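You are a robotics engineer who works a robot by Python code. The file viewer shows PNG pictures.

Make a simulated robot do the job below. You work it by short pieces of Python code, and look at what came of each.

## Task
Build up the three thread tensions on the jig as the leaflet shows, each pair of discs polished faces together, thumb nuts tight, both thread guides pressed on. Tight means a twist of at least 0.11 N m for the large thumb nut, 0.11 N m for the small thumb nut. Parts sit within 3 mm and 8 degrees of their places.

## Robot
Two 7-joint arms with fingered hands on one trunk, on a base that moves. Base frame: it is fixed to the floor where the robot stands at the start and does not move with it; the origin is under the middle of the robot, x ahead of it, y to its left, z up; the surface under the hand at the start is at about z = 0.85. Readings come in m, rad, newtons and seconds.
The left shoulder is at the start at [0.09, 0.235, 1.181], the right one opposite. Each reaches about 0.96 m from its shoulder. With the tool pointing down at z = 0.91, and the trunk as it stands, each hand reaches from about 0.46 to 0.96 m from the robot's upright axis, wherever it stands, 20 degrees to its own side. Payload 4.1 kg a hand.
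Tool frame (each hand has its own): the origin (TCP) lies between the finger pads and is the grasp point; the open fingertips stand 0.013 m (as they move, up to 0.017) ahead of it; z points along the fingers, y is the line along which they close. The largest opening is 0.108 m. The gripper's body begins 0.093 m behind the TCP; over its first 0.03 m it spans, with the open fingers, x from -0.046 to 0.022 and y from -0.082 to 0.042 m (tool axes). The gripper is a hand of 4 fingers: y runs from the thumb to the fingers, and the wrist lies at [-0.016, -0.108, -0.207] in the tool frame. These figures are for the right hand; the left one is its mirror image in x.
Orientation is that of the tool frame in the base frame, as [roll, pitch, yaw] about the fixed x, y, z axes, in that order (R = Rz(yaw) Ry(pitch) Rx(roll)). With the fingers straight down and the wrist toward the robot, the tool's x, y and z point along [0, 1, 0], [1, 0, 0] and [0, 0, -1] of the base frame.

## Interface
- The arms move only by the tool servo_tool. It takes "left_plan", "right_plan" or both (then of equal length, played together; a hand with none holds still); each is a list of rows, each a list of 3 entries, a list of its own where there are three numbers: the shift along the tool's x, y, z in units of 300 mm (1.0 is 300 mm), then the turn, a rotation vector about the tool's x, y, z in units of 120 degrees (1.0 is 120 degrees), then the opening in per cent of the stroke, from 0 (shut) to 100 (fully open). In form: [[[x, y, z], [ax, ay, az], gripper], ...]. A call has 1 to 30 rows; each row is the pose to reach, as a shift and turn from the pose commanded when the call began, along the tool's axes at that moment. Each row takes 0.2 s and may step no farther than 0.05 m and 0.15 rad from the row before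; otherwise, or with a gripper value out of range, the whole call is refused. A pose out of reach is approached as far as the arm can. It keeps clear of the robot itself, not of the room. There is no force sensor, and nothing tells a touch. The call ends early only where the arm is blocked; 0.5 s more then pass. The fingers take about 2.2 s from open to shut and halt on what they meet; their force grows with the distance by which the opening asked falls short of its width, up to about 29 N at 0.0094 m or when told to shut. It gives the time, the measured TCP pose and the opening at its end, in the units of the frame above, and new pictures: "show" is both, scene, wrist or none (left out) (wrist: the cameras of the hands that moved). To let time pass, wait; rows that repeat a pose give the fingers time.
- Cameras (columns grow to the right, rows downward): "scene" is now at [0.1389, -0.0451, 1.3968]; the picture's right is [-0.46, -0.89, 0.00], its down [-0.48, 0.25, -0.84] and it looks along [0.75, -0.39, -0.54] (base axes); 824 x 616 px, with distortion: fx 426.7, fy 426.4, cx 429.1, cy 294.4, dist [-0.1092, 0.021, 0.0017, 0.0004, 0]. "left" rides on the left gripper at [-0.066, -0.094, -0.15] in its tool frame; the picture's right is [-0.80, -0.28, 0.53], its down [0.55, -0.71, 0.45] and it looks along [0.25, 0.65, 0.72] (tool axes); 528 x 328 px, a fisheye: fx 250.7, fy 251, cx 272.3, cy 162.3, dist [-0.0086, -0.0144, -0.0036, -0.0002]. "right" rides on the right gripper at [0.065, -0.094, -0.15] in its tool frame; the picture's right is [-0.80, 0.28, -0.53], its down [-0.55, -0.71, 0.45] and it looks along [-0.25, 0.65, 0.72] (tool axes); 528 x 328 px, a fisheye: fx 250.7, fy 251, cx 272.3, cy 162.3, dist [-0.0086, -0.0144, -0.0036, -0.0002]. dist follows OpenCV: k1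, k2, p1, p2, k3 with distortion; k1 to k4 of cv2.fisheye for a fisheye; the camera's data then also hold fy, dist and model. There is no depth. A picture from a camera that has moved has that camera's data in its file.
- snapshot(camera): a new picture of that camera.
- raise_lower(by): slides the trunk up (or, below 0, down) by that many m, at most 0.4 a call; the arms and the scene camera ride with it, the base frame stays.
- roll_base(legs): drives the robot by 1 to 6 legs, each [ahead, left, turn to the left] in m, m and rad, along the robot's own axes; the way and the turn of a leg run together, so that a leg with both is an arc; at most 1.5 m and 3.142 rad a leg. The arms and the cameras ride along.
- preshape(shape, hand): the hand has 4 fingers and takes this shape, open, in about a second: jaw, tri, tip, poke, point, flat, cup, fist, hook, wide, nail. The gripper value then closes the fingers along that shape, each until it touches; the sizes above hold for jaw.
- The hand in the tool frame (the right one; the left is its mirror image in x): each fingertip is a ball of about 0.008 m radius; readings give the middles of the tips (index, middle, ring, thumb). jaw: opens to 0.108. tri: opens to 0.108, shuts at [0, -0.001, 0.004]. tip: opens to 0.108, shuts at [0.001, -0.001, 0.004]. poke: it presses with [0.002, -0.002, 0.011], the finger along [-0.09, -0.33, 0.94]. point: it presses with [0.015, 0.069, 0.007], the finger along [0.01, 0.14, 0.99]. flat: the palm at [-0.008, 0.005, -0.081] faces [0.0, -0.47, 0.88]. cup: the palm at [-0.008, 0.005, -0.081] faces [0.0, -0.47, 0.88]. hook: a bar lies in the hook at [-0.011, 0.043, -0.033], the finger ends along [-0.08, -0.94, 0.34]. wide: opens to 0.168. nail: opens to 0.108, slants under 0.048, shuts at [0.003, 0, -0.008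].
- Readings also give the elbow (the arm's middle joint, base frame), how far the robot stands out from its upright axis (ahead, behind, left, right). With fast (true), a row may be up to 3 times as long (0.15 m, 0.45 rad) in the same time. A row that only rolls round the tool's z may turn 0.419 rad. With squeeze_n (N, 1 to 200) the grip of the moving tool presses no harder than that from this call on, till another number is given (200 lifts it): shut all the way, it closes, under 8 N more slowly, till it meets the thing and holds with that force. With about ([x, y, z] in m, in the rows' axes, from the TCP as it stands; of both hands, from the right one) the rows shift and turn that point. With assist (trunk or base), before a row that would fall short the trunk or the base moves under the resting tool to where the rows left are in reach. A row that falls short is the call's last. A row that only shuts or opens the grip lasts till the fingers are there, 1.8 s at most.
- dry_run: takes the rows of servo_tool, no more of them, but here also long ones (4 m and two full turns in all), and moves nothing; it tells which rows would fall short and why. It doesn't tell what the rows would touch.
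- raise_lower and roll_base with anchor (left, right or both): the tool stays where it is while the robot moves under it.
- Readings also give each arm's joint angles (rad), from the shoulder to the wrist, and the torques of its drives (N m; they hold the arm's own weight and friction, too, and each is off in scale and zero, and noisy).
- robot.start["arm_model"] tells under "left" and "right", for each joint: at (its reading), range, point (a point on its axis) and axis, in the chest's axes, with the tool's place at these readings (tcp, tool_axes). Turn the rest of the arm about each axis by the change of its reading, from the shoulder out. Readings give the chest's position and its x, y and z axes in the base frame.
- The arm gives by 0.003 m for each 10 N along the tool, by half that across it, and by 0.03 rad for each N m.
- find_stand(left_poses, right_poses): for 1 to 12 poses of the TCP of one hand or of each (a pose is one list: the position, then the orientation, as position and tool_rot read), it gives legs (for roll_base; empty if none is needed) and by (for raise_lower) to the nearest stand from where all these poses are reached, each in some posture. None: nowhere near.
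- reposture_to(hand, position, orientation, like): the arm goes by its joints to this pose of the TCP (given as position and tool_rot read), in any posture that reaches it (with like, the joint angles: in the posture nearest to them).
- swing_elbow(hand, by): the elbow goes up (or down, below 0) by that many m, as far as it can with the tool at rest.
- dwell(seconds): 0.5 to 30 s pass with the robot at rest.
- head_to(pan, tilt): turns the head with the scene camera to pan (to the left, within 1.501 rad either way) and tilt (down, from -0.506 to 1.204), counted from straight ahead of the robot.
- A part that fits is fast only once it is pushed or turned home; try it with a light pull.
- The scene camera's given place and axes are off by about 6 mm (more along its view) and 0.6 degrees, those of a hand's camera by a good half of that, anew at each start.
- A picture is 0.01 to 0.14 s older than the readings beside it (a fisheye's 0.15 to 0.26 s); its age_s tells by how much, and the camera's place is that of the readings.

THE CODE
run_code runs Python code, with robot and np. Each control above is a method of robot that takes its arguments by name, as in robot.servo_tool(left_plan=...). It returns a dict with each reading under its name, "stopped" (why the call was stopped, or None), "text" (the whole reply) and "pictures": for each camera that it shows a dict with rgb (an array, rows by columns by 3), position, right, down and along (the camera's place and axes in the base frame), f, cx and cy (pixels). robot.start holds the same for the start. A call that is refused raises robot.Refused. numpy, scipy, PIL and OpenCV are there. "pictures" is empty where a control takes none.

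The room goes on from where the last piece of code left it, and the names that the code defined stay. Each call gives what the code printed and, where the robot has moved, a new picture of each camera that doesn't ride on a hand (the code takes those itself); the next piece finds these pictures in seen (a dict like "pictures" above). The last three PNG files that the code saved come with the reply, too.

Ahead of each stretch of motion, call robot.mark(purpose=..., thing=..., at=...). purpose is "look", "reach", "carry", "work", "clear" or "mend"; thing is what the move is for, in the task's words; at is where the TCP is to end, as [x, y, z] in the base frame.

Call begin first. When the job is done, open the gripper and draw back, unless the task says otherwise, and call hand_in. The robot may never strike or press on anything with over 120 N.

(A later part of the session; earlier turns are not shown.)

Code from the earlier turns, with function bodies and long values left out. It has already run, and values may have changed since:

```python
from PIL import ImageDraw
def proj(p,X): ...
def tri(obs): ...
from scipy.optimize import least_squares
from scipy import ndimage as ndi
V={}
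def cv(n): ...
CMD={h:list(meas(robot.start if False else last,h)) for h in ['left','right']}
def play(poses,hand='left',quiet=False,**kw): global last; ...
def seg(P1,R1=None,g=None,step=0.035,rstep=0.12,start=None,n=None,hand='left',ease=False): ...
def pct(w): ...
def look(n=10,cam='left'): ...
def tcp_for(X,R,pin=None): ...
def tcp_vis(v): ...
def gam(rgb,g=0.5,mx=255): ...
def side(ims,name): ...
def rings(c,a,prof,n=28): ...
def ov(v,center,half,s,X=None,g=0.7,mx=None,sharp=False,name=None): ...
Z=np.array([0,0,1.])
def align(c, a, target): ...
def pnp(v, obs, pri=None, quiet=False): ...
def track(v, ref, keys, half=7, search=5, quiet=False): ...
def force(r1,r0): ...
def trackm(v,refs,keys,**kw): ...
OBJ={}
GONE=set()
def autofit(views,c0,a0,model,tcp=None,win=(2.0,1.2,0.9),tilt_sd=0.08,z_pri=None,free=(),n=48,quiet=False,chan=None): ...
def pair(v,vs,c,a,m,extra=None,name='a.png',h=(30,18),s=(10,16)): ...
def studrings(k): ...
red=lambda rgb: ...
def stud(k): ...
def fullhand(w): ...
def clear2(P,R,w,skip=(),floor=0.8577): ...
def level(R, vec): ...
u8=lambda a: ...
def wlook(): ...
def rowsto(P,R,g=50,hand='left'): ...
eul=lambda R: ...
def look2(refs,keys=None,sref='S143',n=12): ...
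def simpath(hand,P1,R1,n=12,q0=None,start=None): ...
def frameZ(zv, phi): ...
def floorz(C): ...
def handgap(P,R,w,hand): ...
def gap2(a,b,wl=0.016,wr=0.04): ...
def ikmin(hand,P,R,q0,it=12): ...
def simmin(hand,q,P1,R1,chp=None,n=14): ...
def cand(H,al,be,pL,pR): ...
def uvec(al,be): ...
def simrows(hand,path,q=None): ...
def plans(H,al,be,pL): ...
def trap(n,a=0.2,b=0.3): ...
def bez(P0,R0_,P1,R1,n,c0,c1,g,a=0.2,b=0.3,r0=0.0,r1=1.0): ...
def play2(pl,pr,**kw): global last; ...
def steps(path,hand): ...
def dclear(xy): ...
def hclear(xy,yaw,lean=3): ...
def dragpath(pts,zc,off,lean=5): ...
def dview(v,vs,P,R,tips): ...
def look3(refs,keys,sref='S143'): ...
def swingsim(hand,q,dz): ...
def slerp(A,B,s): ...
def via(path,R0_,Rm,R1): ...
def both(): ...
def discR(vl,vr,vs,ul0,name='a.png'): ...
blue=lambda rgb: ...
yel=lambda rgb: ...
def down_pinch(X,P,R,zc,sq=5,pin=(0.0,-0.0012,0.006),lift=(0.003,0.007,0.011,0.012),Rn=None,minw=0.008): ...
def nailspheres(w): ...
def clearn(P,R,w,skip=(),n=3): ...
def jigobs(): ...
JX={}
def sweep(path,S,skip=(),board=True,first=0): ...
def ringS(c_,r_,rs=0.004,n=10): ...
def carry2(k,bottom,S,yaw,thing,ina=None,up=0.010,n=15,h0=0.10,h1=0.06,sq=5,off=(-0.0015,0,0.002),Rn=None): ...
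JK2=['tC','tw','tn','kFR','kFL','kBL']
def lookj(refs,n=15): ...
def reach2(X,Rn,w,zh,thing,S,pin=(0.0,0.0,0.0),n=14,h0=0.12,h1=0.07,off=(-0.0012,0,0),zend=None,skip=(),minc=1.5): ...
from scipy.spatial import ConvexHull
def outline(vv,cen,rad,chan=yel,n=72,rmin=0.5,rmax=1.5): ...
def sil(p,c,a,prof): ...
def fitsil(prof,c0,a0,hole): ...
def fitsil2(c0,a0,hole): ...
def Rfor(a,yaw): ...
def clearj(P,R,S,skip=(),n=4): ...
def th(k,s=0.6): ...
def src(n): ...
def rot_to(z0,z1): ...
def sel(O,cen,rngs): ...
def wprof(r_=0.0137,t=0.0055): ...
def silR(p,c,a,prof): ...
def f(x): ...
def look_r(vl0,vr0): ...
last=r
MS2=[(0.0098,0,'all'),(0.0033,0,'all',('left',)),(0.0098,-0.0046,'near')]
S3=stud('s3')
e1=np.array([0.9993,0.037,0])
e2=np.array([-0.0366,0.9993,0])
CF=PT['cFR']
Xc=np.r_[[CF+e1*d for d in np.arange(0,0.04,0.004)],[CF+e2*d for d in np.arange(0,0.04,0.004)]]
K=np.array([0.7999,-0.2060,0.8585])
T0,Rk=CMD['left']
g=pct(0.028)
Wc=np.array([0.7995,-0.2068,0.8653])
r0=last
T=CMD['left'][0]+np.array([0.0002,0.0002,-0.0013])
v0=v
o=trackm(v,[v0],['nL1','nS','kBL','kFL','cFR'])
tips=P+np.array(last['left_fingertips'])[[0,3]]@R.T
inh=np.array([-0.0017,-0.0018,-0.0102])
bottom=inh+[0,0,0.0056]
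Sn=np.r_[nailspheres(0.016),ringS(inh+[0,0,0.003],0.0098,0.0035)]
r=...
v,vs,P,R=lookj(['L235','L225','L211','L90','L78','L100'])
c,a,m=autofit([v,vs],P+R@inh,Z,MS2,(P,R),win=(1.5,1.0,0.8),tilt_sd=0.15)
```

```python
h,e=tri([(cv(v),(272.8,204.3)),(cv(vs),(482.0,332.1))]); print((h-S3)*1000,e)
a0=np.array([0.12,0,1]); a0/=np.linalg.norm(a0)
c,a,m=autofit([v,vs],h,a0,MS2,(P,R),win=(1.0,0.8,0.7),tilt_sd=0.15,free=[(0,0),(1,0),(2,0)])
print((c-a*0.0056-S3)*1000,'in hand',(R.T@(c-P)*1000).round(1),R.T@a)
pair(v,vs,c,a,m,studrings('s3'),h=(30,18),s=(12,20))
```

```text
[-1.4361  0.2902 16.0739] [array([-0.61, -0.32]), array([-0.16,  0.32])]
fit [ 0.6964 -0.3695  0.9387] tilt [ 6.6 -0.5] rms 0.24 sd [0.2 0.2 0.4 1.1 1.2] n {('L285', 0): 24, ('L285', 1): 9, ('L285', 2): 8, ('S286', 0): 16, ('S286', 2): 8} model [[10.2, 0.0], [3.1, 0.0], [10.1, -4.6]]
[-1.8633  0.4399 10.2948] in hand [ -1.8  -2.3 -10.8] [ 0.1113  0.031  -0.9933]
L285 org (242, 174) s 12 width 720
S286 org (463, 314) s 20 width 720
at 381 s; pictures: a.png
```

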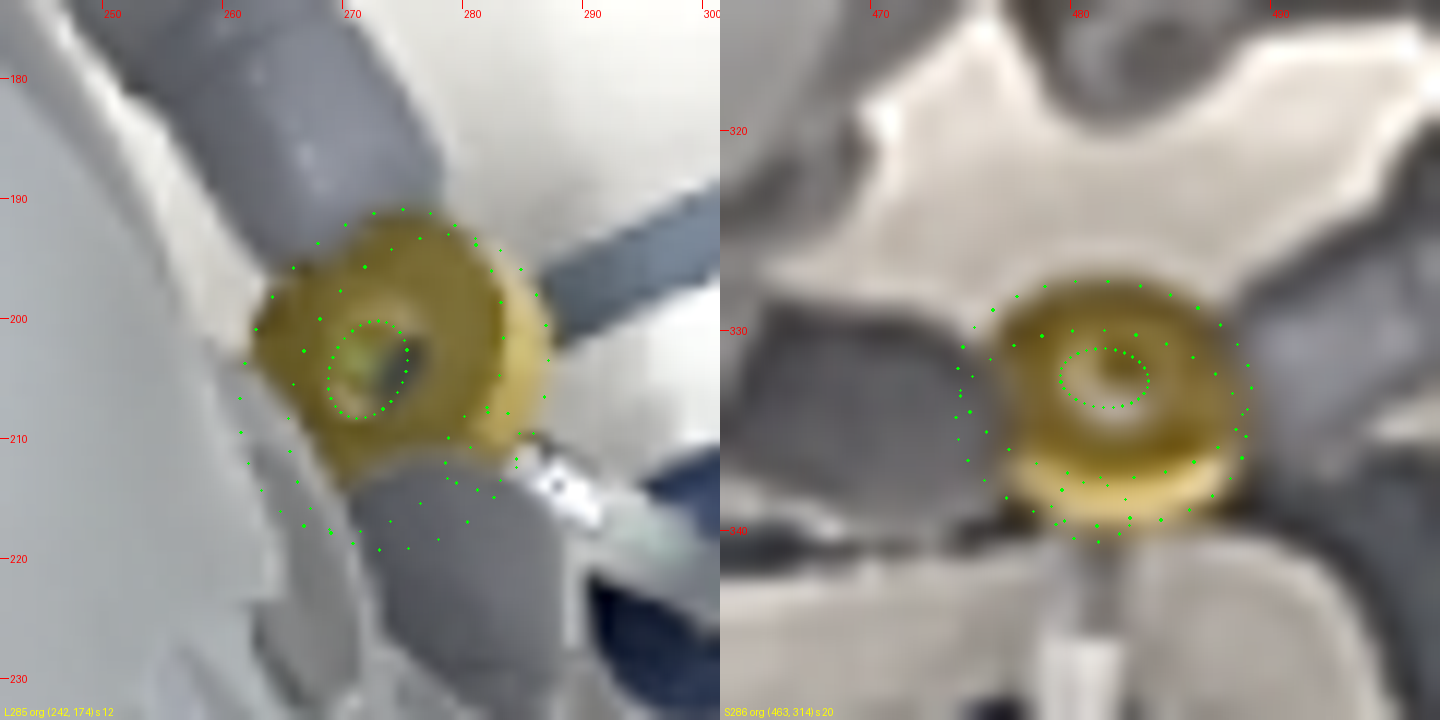

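```python
c=S3+np.array([-0.0015,0.0001,0.016]); a=np.array([0.1,-0.005,1]); a/=np.linalg.norm(a)
inh=R.T@(c-P); ina=R.T@a
P1,R1=align(c-a*0.0056,a,S3+[0,0,0.0025])
path=seg(P1,R1,n=3,ease=True); path=[(np.r_[P1[:2],p_[0][2]],R1,0) if i else p_ for i,p_ in enumerate(path)]
r=play(path+[path[-1]],squeeze_n=4)
v,vs,P,R=lookj([v])
MS2=[(0.0099,0,'all'),(0.0033,0,'all',('left',)),(0.0099,-0.0046,'near')]
c,a,m=autofit([v,vs],P+R@inh,R@ina,MS2,(P,R),win=(1.0,0.8),tilt_sd=0.08)
print((c-a*0.0056-S3)*1000,(P+R@(inh-ina*0.0056)-S3)*1000,'in hand',(R.T@(c-P)*1000).round(1),R.T@a)
pair(v,vs,c,a,m,studrings('s3'),h=(30,18),s=(12,20))
```

```text
t=382.4 P=[ 0.7014 -0.3707  0.9192] yaw=-80.0 dP(mm)=[-2.1  1.1  0.4] dR(mrad)=[-7.  4.  2.] w=0.0153 stopped=None
  tips [[-0.0029, 0.0133, -0.0066], [0.0088, -0.0037, -0.0578], [0.0273, -0.0059, -0.0657], [-0.0011, -0.0182, -0.009]] 
  q [1.211, 0.534, -1.211, 2.051, 1.019, -1.052, 0.342] elbow [0.6273, 0.0807, 1.0806] tau [14.87, 1.65, 11.02, 2.4, -0.89, 0.86, 0.16]
view L287
L287 dv [-0.4  1.2  0.1  0.1  0.  -0.1] res {'tw': [-0.1, 0.0], 'kFR': [-0.3, -0.1], 'p2t': [0.4, 0.1]}
view S288
tcp [ 0.7015 -0.371   0.9206] [-2.   0.8  1.7]
fit [ 0.6979 -0.369   0.9316] tilt [-1.7 -1. ] rms 0.27 sd [0.4 0.3 0.5 0.8 1.2] n {('L287', 0): 25, ('L287', 1): 9, ('L287', 2): 9, ('S288', 0): 14, ('S288', 2): 5} model 
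[0.5056 0.9953 3.2359] [0.457  0.6751 2.8412] in hand [ -2.1  -2.3 -11.4] [ 0.0627  0.0391 -0.9973]
L287 org (242, 173) s 12 width 720
S288 org (462, 316) s 20 width 720
at 382 s; pictures: scene, a.png
```

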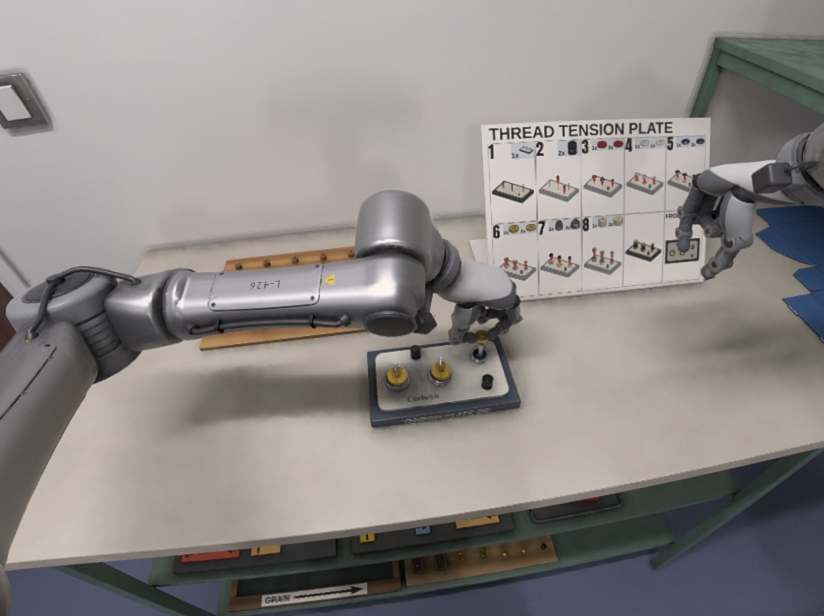

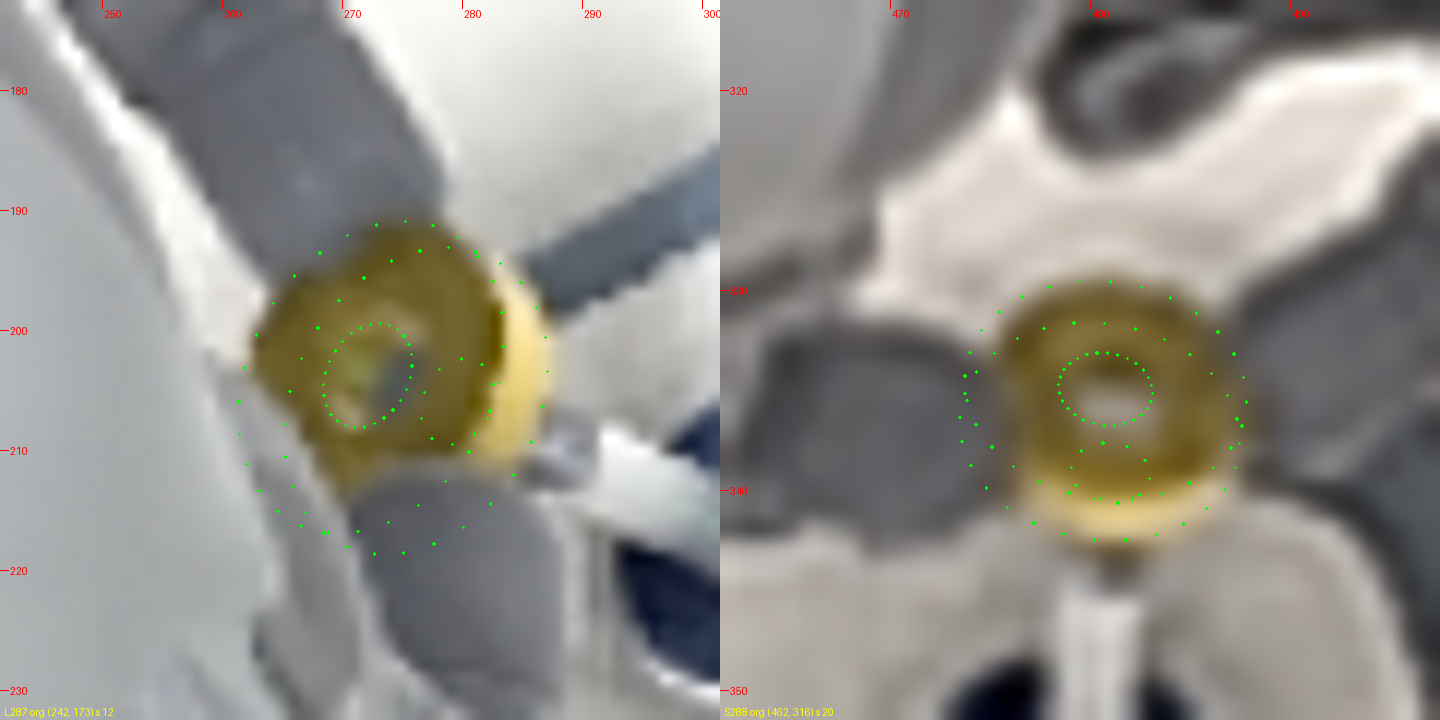

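```python
P0,Rc=CMD['left']; T=P0+np.array([-0.0003,-0.0005,0])
r=play([(T-[0,0,dz],Rc,0) for dz in (0.001,0.003,0.006,0.009,0.012,0.012)],squeeze_n=4)
v,vs,P,R=lookj([v])
c,a,m=autofit([v,vs],P+R@inh,R@ina,[MS2[0],MS2[2]],(P,R),win=(1.2,0.8),tilt_sd=0.08)
print((c-a*0.0056-S3)*1000,'in hand',(R.T@(c-P)*1000).round(1),R.T@a)
pair(v,vs,c,a,m,studrings('s3'),h=(30,18),s=(12,20))
for dz in (0.016,0.018,0.02): print(dz,clearj(P-[0,0,dz],R,nailspheres(0.016),skip=('s3',)),clearj(P-[0,0,dz],R,nailspheres(0.027),skip=('s3',)))
```

```text
t=384.1 P=[ 0.7018 -0.3726  0.9079] yaw=-80.0 dP(mm)=[-1.4 -0.3  1.1] dR(mrad)=[-7.  4.  2.] w=0.0147 stopped=None
  tips [[-0.0018, 0.0137, -0.0078], [0.0088, -0.0037, -0.0578], [0.0273, -0.0059, -0.0657], [-0.0011, -0.0182, -0.009]] 
  q [1.194, 0.525, -1.223, 2.04, 0.998, -1.044, 0.337] elbow [0.6229, 0.0793, 1.0763] tau [14.69, 2.16, 11.44, 2.03, -0.96, 1.14, 0.14]
view L289
L289 dv [-0.5  0.3 -0.6 -0.1  0.2  0.1] res {'tw': [-0.0, -0.0], 'tn': [0.0, -0.0], 'kFR': [0.1, -0.2], 'p2t': [-0.1, 0.3]}
view S290
tcp [ 0.7014 -0.3722  0.9094] [-1.8  0.1  2.6]
fit [ 0.6974 -0.3701  0.9209] tilt [-1.7 -3.3] rms 0.3 sd [0.4 0.4 0.6 0.8 1.4] n {('L289', 0): 23, ('L289', 1): 9, ('S290', 0): 14, ('S290', 1): 5} model 
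[ 0.0066  0.1041 -7.4825] in hand [ -2.4  -2.4 -11.8] [ 0.0553  0.0775 -0.9955]
L289 org (242, 173) s 12 width 720
S290 org (463, 322) s 20 width 720
0.016 [('d3', 0.3), ('d2', 12.7), ('w2', 13.6), ('plate', 16.4)] [('d3', 3.3), ('d2', 9.7), ('w2', 10.1), ('s2', 14.3)]
0.018 [('d3', -1.5), ('d2', 11.3), ('w2', 12.4), ('plate', 14.4)] [('d3', 2.0), ('d2', 8.0), ('w2', 8.7), ('s2', 14.0)]
0.02 [('d3', -3.3), ('d2', 10.1), ('w2', 11.3), ('plate', 12.4)] [('d3', 1.1), ('d2', 6.4), ('w2', 7.3), ('plate', 12.3)]
at 384 s; pictures: scene, a.png
```

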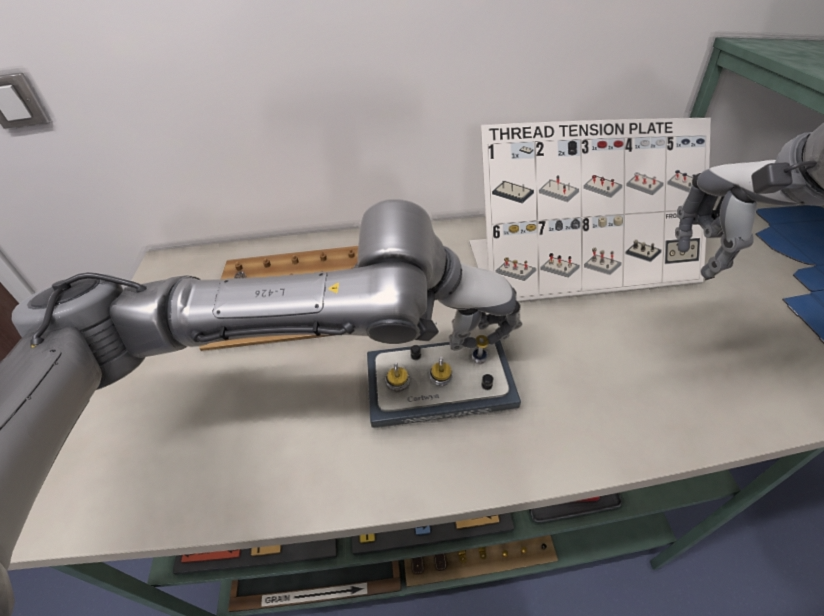

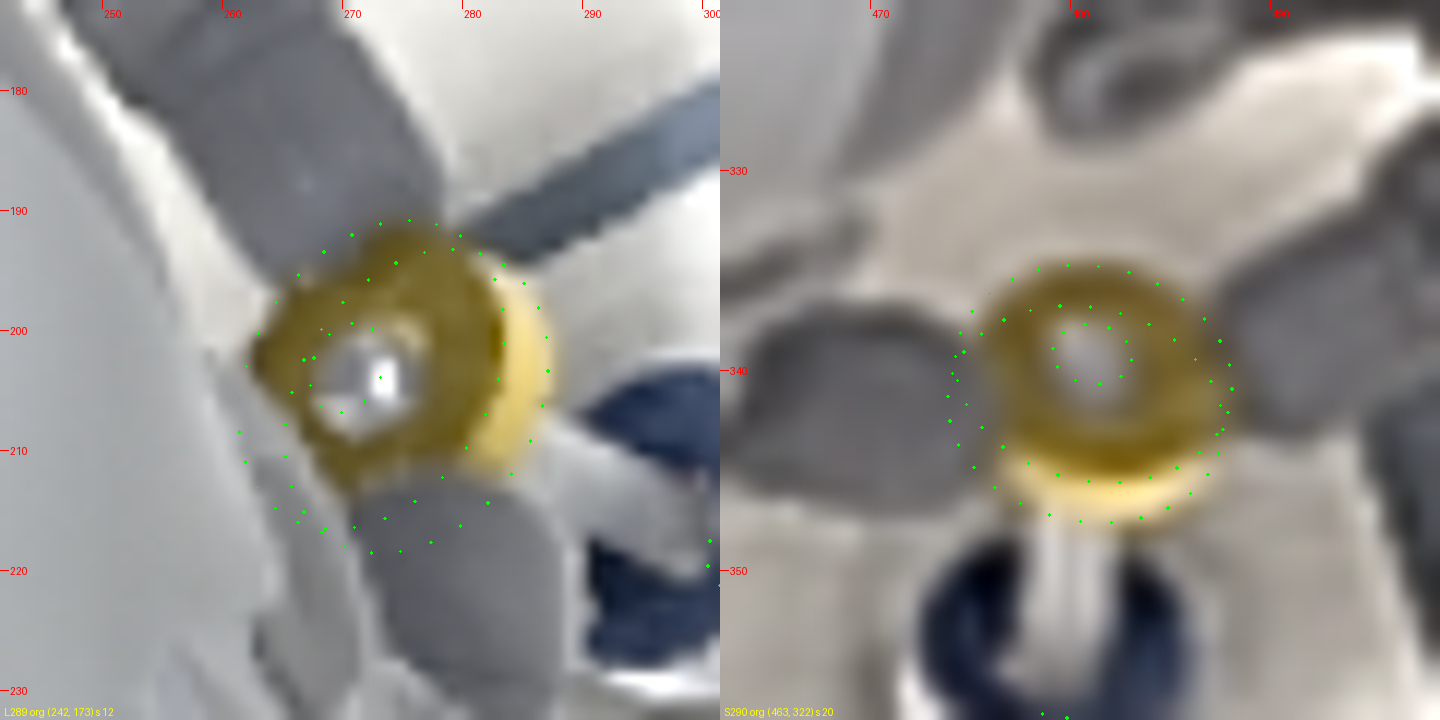

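```python
P0,Rc=CMD['left']; T=P0+np.array([0,0,-0.019]); g=pct(0.027); r0=last
path=seg(T,n=5,ease=True)+[(T,Rc,g),(T,Rc,g)]
r=play(path,squeeze_n=4); print(force(r,r0))
v,vs,P,R=lookj([v])
seat=np.r_[S3[:2],0.8945]
c,a,m=autofit([v,vs],seat,Z,[MS2[0]],(P,R),win=(2,1.2,0.8),tilt_sd=0.03)
print((c-seat)*1000)
pair(v,vs,seat,Z,m,studrings('s3'),h=(30,18),s=(12,20))
```

```text
t=386.6 P=[ 0.7016 -0.372   0.8885] yaw=-80.0 dP(mm)=[-1.6  0.3  0.7] dR(mrad)=[-7.  4.  2.] w=0.0262 stopped=None
  tips [[-0.0004, 0.0215, -0.0071], [0.0087, -0.0025, -0.0507], [0.0273, -0.0065, -0.0596], [-0.0004, -0.0222, -0.0093]] 
  q [1.162, 0.517, -1.244, 2.023, 0.963, -1.025, 0.326] elbow [0.6191, 0.0796, 1.0626] tau [14.25, 1.22, 10.8, 2.65, -0.82, 0.95, 0.15]
[-1.   0.5 -0.4]
view L291
L291 dv [-0.4  0.3 -0.   0.1 -0.  -0.5] res {'tw': [-0.0, 0.1], 'tn': [-0.1, 0.0], 'kFR': [-0.1, -0.0], 'p2t': [0.4, -0.1]}
view S292
tcp [ 0.7019 -0.3715  0.8897] [-1.3  0.8  1.8]
fit [ 0.6979 -0.3699  0.8938] tilt [-10.2   0.7] rms 0.4 sd [0.4 0.3 0.6 1.5 1.5] n {('L291', 0): 21, ('S292', 0): 18} model 
[ 0.2798 -0.002  -0.6746]
L291 org (247, 175) s 12 width 720
S292 org (461, 333) s 20 width 720
at 387 s; pictures: scene, a.png
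```

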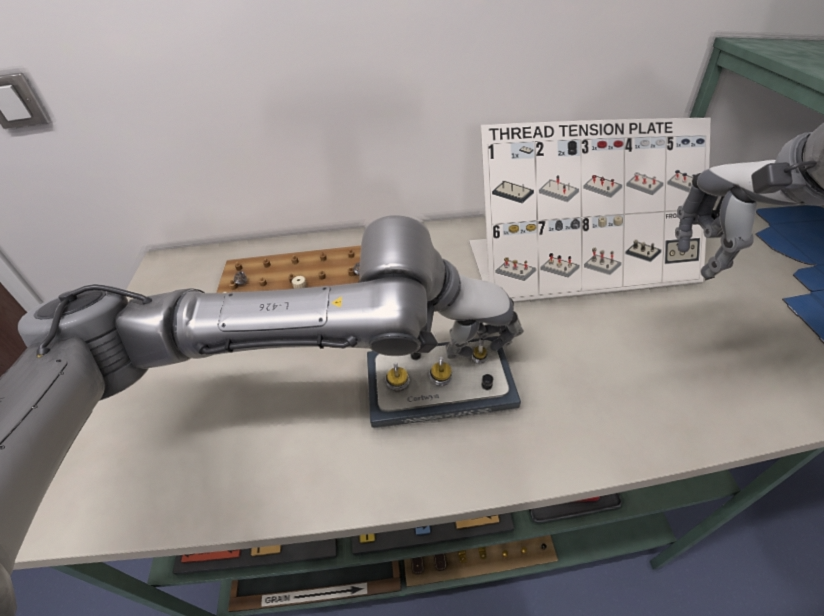

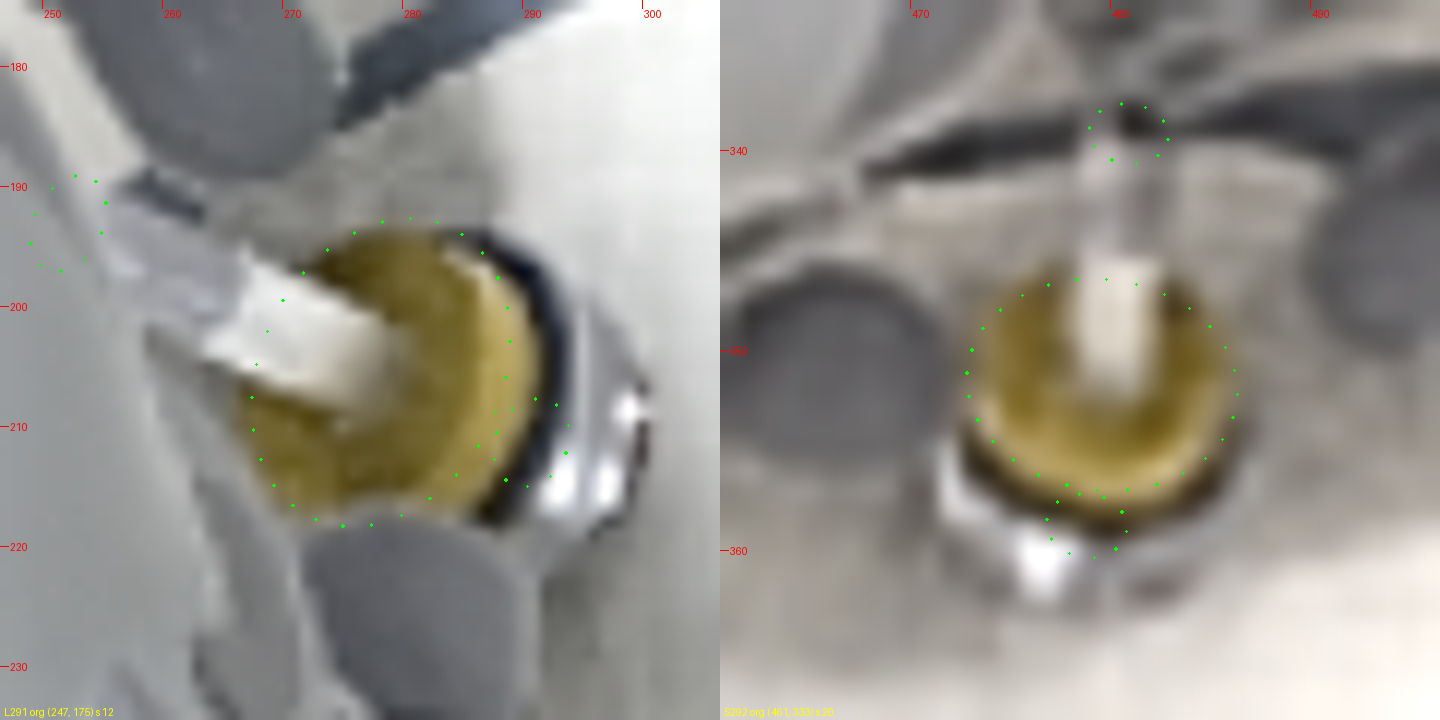

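```python
c,a,m=autofit([v,vs],seat+[0,0,0.002],Z,[MS2[0],MS2[2]],(P,R),win=(1.0,0.8),tilt_sd=0.05)
print((c-seat)*1000); JX['w3']=(stud('s3')[:2],0.010,0.897)
pair(v,vs,c,a,m,None,h=(30,18),s=(12,20))
cS=np.array([0.8928,-0.193,0.869]); cL2=np.array([0.9395,-0.19,0.872]); cL1=np.array([0.942,0.040,0.872])
def bestviews(X,n=6):
    out=[]
    for k in V:
        if V[k]['cam']=='scene': continue
        p=cv(k); d=X-p['position']; dist=np.linalg.norm(d)
        if d@p['along']<0.3*dist: continue
        uv=proj(p,X)[0]
        if 20<uv[0]<500 and 20<uv[1]<310: out.append((round(dist,3),k,uv.round(0).tolist(),round(np.degrees(np.arccos(-d[2]/dist))),round(np.degrees(np.arctan2(-d[1],-d[0])))))
    return sorted(out)[:n]
for nm,X in (('cS',cS),('cL2',cL2),('cL1',cL1)): print(nm,bestviews(X,22))
```

```text
fit [ 0.6978 -0.3696  0.8964] tilt [3.9 1.3] rms 0.36 sd [0.4 0.4 0.7 0.9 1.3] n {('L291', 0): 23, ('L291', 1): 10, ('S292', 0): 14, ('S292', 1): 6} model 
[0.1979 0.2882 1.8623]
L291 org (246, 175) s 12 width 720
S292 org (461, 332) s 20 width 720
cS [(np.float64(0.15), 'L137', [301.0, 101.0], 66, 121), (np.float64(0.15), 'L271', [365.0, 246.0], 15, -158), (np.float64(0.158), 'L134', [325.0, 103.0], 61, 121), (np.float64(0.165), 'L128', [417.0, 225.0], 13, 114), (np.float64(0.165), 'L269', [369.0, 250.0], 14, -157), (np.float64(0.167), 'L140', [303.0, 97.0], 63, 108), (np.float64(0.167), 'L141', [305.0, 97.0], 63, 108), (np.float64(0.169), 'L273', [372.0, 250.0], 13, -159), (np.float64(0.169), 'L275', [372.0, 250.0], 13, -159), (np.float64(0.179), 'L144', [353.0, 125.0], 39, 85), (np.float64(0.18), 'L146', [353.0, 125.0], 38, 86), (np.float64(0.18), 'L54', [444.0, 160.0], 27, 100), (np.float64(0.184), 'L126', [420.0, 232.0], 11, 111), (np.float64(0.19), 'L148', [357.0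, 134.0], 36, 86), (np.float64(0.197), 'L52', [443.0, 172.0], 25, 100), (np.float64(0.201), 'L161', [290.0, 177.0], 41, 117), (np.float64(0.204), 'L142', [372.0, 155.0], 31, 88), (np.float64(0.205), 'L205', [293.0, 133.0], 45, 122), (np.float64(0.209), 'L221', [228.0, 207.0], 47, 145), (np.float64(0.21), 'L108', [456.0, 96.0], 41, 97), (np.float64(0.21), 'L132', [388.0, 244.0], 12, 153), (np.float64(0.211), 'L163', [289.0, 151.0], 44, 162)]
cL2 [(np.float64(0.165), 'L271', [326.0, 187.0], 31, -168), (np.float64(0.172), 'L128', [351.0, 209.0], 24, 153), (np.float64(0.174), 'L137', [282.0, 161.0], 71, 135), (np.float64(0.178), 'L269', [333.0, 195.0], 28, -167), (np.float64(0.179), 'L144', [300.0, 164.0], 40, 109), (np.float64(0.179), 'L146', [300.0, 165.0], 40, 109), (np.float64(0.18), 'L134', [303.0, 160.0], 66, 135), (np.float64(0.182), 'L140', [283.0, 159.0], 67, 124), (np.float64(0.182), 'L141', [285.0, 158.0], 66, 123), (np.float64(0.183), 'L273', [336.0, 197.0], 28, -168), (np.float64(0.183), 'L275', [336.0, 197.0], 28, -168), (np.float64(0.186), 'L54', [383.0, 144.0], 32, 128), (np.float64(0.189), 'L126', [360.0, 217.0], 21, 153), (np.float64(0.19), 'L148', [307.0, 171.0], 38, 110), (np.float64(0.202), 'L52', [387.0, 156.0], 29, 128), (np.float64(0.204), 'L142', [321.0, 182.0], 33, 113), (np.float64(0.215), 'L108', [402.0, 86.0], 43, 116), (np.float64(0.215), 'L161', [246.0, 209.0], 46, 133), (np.float64(0.217), 'L155', [244.0, 210.0], 48, 101), (np.float64(0.217), 'L157', [245.0, 212.0], 48, 101), (np.float64(0.218), 'L159', [245.0, 211.0], 48, 101), (np.float64(0.221), 'L132', [339.0, 225.0], 23, 169)]
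cL1 [(np.float64(0.174), 'L118', [333.0, 219.0], 25, 169), (np.float64(0.191), 'L116', [344.0, 223.0], 22, 167), (np.float64(0.198), 'L43', [248.0, 259.0], 38, -170), (np.float64(0.199), 'L45', [248.0, 259.0], 38, -170), (np.float64(0.216), 'L41', [262.0, 263.0], 35, -169), (np.float64(0.233), 'L76', [206.0, 253.0], 48, -178), (np.float64(0.246), 'L74', [220.0, 256.0], 45, -178), (np.float64(0.27), 'L64', [177.0, 251.0], 54, 154), (np.float64(0.283), 'L62', [192.0, 254.0], 51, 153), (np.float64(0.298), 'L271', [137.0, 297.0], 62, -109), (np.float64(0.301), 'L86', [160.0, 245.0], 58, -156), (np.float64(0.306), 'L269', [148.0, 299.0], 59, -109), (np.float64(0.308), 'L273', [152.0, 299.0], 58, -109), (np.float64(0.308), 'L275', [152.0, 299.0], 58, -109), (np.float64(0.312), 'L84', [172.0, 248.0], 56, -156), (np.float64(0.354), 'L4', [144.0, 211.0], 64, -128), (np.float64(0.356), 'L3', [145.0, 211.0], 64, -128), (np.float64(0.389), 'L2', [174.0, 221.0], 57, -129), (np.float64(0.536), 'L1', [282.0, 201.0], 37, -149), (np.float64(0.573), 'L231', [162.0, 286.0], 76, -142), (np.float64(0.578), 'L233', [167.0, 287.0], 75, -142), (np.float64(0.581), 'L229', [171.0, 288.0], 74, -142)]
at 387 s; pictures: a.png
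```

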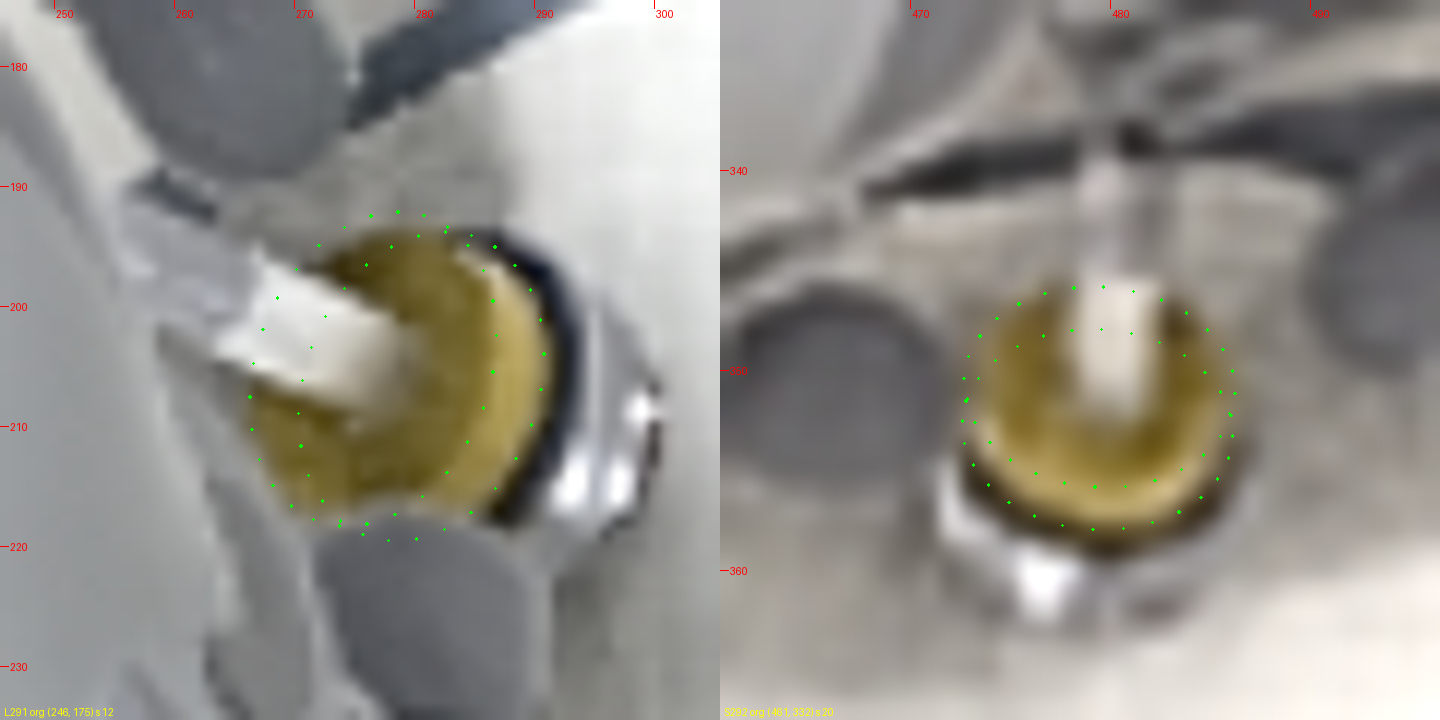

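```python
side([ov(k,cS,26,9,g=0.8) for k in ('L271','L137','L144','L205')],'a.png')
side([ov(k,cL2,30,8,g=0.8) for k in ('L271','L128','L144','L148')],'b.png')
side([ov(k,cL1,30,8,g=0.8) for k in ('L118','L116','L45','L76')],'c.png')
```

```text
L271 org (339, 219) s 9 width 468
L137 org (275, 75) s 9 width 468
L144 org (327, 99) s 9 width 468
L205 org (266, 107) s 9 width 468
L271 org (295, 157) s 8 width 480
L128 org (320, 178) s 8 width 480
L144 org (270, 134) s 8 width 480
L148 org (277, 140) s 8 width 480
L118 org (303, 188) s 8 width 480
L116 org (314, 193) s 8 width 480
L45 org (218, 228) s 8 width 480
L76 org (175, 222) s 8 width 480
at 387 s; pictures: a.png, b.png, c.png
```

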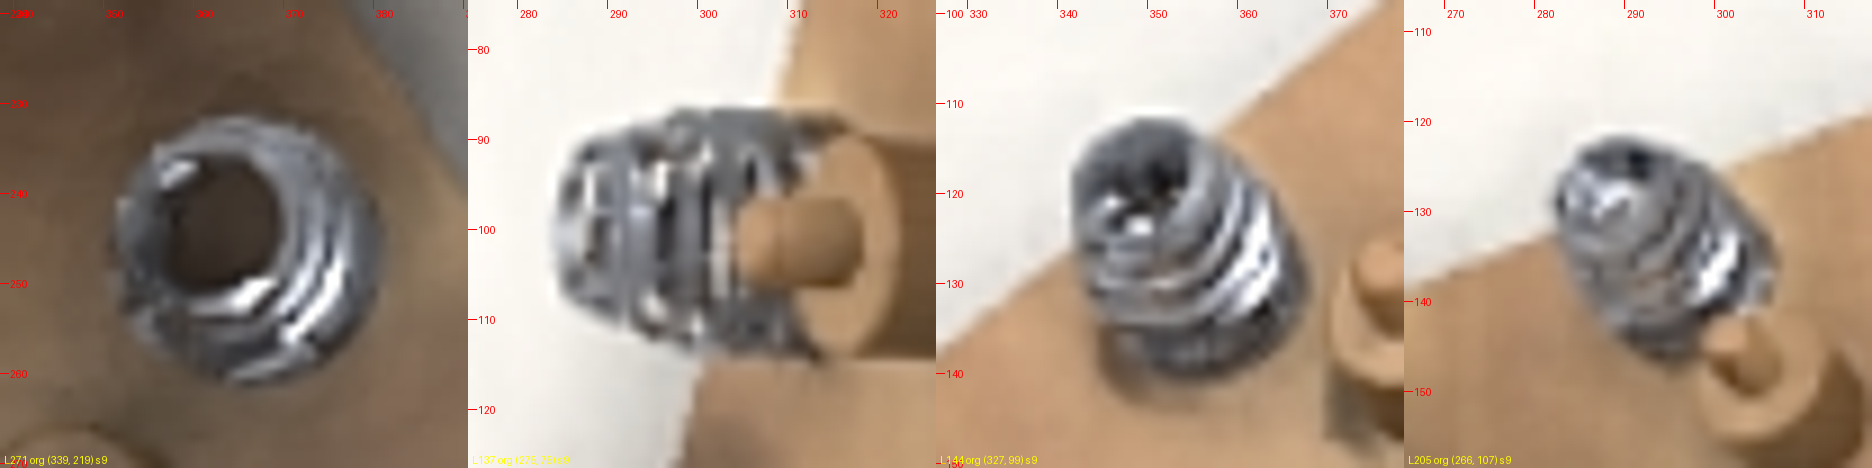

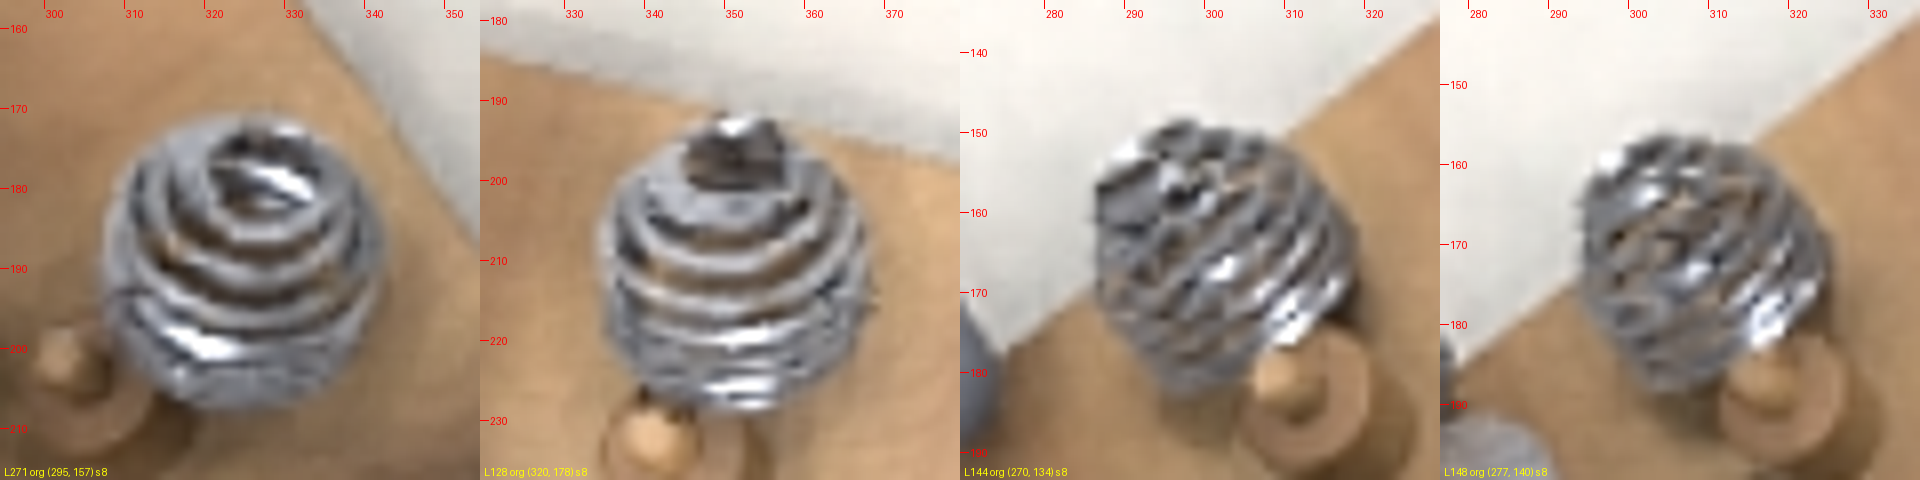

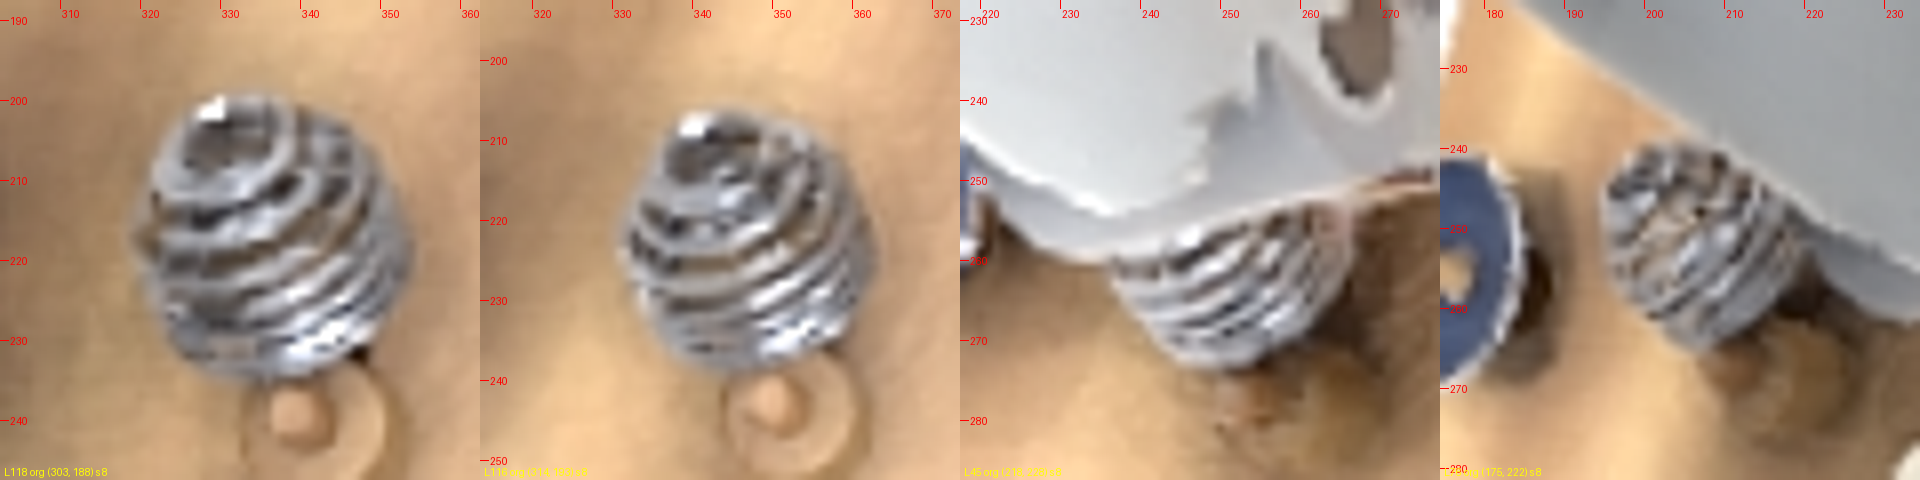

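```python
def bee(Rb,rt,H,pw=2.4,n=9):
    t=np.linspace(0,1,n); pr=[(Rb-(Rb-rt)*s**pw,0.0006+(H-0.0012)*s) for s in t]
    return [(Rb-0.0006,0)]+pr+[(rt-0.0006,H)]
def pegmask(p,U,c):
    keep=np.ones(len(U),bool)
    for k,(xy,r_,z) in OBJ.items():
        if k[:3] in('peg','pin') and np.linalg.norm(xy-c[:2])<0.035 and np.linalg.norm(np.r_[xy,z]-p['position'])<np.linalg.norm(c-p['position'])+0.006:
            E=ConvexHull(proj(p,rings(np.r_[xy,0.858],Z,[(r_+0.0005,0),(r_+0.0005,z+0.001-0.858)],16))).equations
            keep&=(U@E[:,:2].T+E[:,2]).max(1)>1.0
    return keep
def hullpts(p,c,a,prof,n=60):
    U=proj(p,rings(c,a,prof,40)); H_=U[ConvexHull(U).vertices]; H_=np.r_[H_,H_[:1]]
    L=np.r_[0,np.cumsum(np.linalg.norm(np.diff(H_,axis=0),axis=1))]; s=np.linspace(0,L[-1],n,endpoint=False)
    Q=np.c_[np.interp(s,L,H_[:,0]),np.interp(s,L,H_[:,1])]; T=np.roll(Q,-1,0)-np.roll(Q,1,0); N=np.c_[T[:,1],-T[:,0]]; N/=np.linalg.norm(N,axis=1)[:,None]
    if ((Q-Q.mean(0))*N).sum()<0: N=-N
    return Q,N
def edgepts(vv,c,a,prof,w,tcp=None,pegs=True,minc=12):
    p=cv(vv); im=gam(p['rgb'],0.7).astype(float); Q,N=hullpts(p,c,a,prof,60 if V[vv]['cam']!='scene' else 36)
    keep=pegmask(p,Q,c+a*0.008) if pegs else np.ones(len(Q),bool)
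    if V[vv]['cam']=='left':
        Pq,Rq=tcp_vis(vv); tp=V[vv]['tips']; wq=max(0.0,tp[0][1]-tp[3][1]-0.016)
    if tcp is not None:
        S=tcp[2]; C=tcp[0]+S[:,:3]@tcp[1].T; dC=np.linalg.norm(C-p['position'],axis=1); Uc=proj(p,C); fpx=p['f']
        for u_,d_,r_ in zip(Uc,dC,S[:,3]):
            if d_>0.06: keep&=np.linalg.norm(Q-u_,axis=1)>r_*fpx/d_+1.5
    s=np.arange(w+1.0,-w-0.6,-0.1); out=[]
    for j in np.where(keep)[0]:
        q=Q[j]+s[:,None]*N[j]; pr=np.stack([ndi.map_coordinates(im[...,k],[q[:,1],q[:,0]],order=1) for k in range(3)],1)
        d=np.linalg.norm(pr-pr[:4].mean(0),axis=1)
        g=np.linalg.norm(pr[6:]-pr[:-6],axis=1); thr=max(minc*0.5,0.55*g.max())
        pk=[k for k in range(3,len(g)-1) if g[k]>=thr and g[k]>=g[k-1] and g[k]>=g[k+1]]
        if pk and d.max()>minc: out.append(q[pk[0]+3])
    return np.array(out).reshape(-1,2)
def fitbody(views,c0,a0,model,par0,free=(),win=(3,2,1.5),tilt_sd=0.2,par_sd=None,tcp=None,pegs=True,extra=None,quiet=False,doff=0.0):
    x=np.r_[c0,np.array(a0[:2])/a0[2],[par0[i] for i in free],np.zeros(2*len(views))]; t0=x[3:5].copy(); nf=len(free)
    def un(x):
        par=list(par0)
        for k,i in enumerate(free): par[i]=x[5+k]
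        a=np.r_[x[3:5],1]; return x[:3],a/np.linalg.norm(a),par
    for w in win:
        c,a,par=un(x); D={vv:edgepts(vv,c,a,model(*par),w if V[vv]['cam']!='scene' else w*0.7,tcp,pegs) for vv in views}
        def f(x):
            c,a,par=un(x); pf=model(*par); X=rings(c,a,pf,40); res=[]
            for i,vv in enumerate(views):
                if len(D[vv])==0: continue
                E=ConvexHull(proj(cv(vv),X)).equations; res.append(((D[vv]+x[5+nf+2*i:7+nf+2*i])@E[:,:2].T+E[:,2]).max(1)/0.4)
            res+=[(x[3:5]-t0)/tilt_sd,x[5+nf:]/max(doff,0.01),[(x[5+k]-par0[i])/(0.002 if par0[i]<0.1 else 1) for k,i in enumerate(free)]]
            if extra is not None: res.append(extra(c,a,par))
            return np.concatenate(res)
        s=least_squares(f,x,x_scale=[.001]*3+[.05]*2+[.001 if par0[i]<0.1 else .3 for i in free]+[1]*(2*len(views)),loss='soft_l1'); x=s.x
    c,a,par=un(x)
    if not quiet: print('base',c,'axis',a.round(3),'tilt',np.degrees(np.arccos(a[2])).round(1),'par',np.round(par,4),'rms',round(float(np.sqrt((s.fun**2).mean())*0.4),2),'n',[len(d) for d in D.values()],'off',x[5+nf:].round(1) if doff else '')
    return c,a,par
def ovb(vv,c,a,prof,h=26,s=9,extra=None,sharp=False):
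    p=cv(vv); Q,_=hullpts(p,c,a,prof,50); cen=c+a*prof[-1][1]/2; im=ov(vv,cen,h,s,np.r_[rings(c,a,[prof[-1]],14),extra] if extra is not None else rings(c,a,[prof[-1]],14),g=0.8,sharp=sharp); u_=proj(p,cen)[0]
    hx,hy=(h,h) if np.isscalar(h) else h; b0=(int(u_[0]-hx),int(u_[1]-hy)); d=ImageDraw.Draw(im)
    for q in Q:
        x=(q[0]-b0[0]+.5)*s;y=(q[1]-b0[1]+.5)*s; d.ellipse([x-1.3,y-1.3,x+1.3,y+1.3],fill=(255,0,255))
    return im
vw=['L271','L269','L205','L221','L161']
bS,aS,parS=fitbody(vw,np.array([0.8928,-0.193,0.8585]),Z,bee,[0.0087,0.0058,0.020,2.4],free=(0,1,2,3),tilt_sd=0.02,doff=0.5,extra=lambda c,a,par:[(c[2]-0.8587)/0.0004])
side([ovb(k,bS,aS,bee(*parS),21,9) for k in vw],'a.png')
vw=['L271','L128','L144','L148','L54','L269']
b2,a2,par2=fitbody(vw,np.array([0.9396,-0.1873,0.8655]),np.array([0,-0.45,0.89]),bee,[0.0125,0.0062,0.018,2.4],free=(0,1,2,3),doff=0.5,win=(4,3,2,1.5))
side([ovb(k,b2,a2,bee(*par2),27,7) for k in vw[:5]],'b.png'); print(rings(b2,a2,bee(*par2))[:,2].min())
```

```text
base [ 0.8931 -0.1935  0.859 ] axis [0.01  0.016 1.   ] tilt 1.1 par [0.0085 0.0045 0.0197 3.3943] rms 0.53 n [57, 53, 49, 0, 47] off [ 0.7 -0.   0.   0.1 -0.3  0.4  0.   0.   0.2  0.3]
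L271 org (344, 224) s 9 width 378
L269 org (348, 228) s 9 width 378
L205 org (271, 112) s 9 width 378
L221 org (206, 186) s 9 width 378
L161 org (268, 156) s 9 width 378
base [ 0.9392 -0.185   0.8656] axis [-0.005 -0.585  0.811] tilt 35.8 par [0.0113 0.0054 0.018  4.1929] rms 0.67 n [38, 45, 48, 50, 49, 39] off [ 0.5  0.1 -0.2  0.1 -0.1  0.1 -0.1 -0.2 -0.5 -0.1 -0.1  0.6]
L271 org (298, 159) s 7 width 378
L128 org (323, 180) s 7 width 378
L144 org (273, 136) s 7 width 378
L148 org (279, 142) s 7 width 378
L54 org (356, 116) s 7 width 378
0.859395324014707
at 387 s; pictures: a.png, b.png
```

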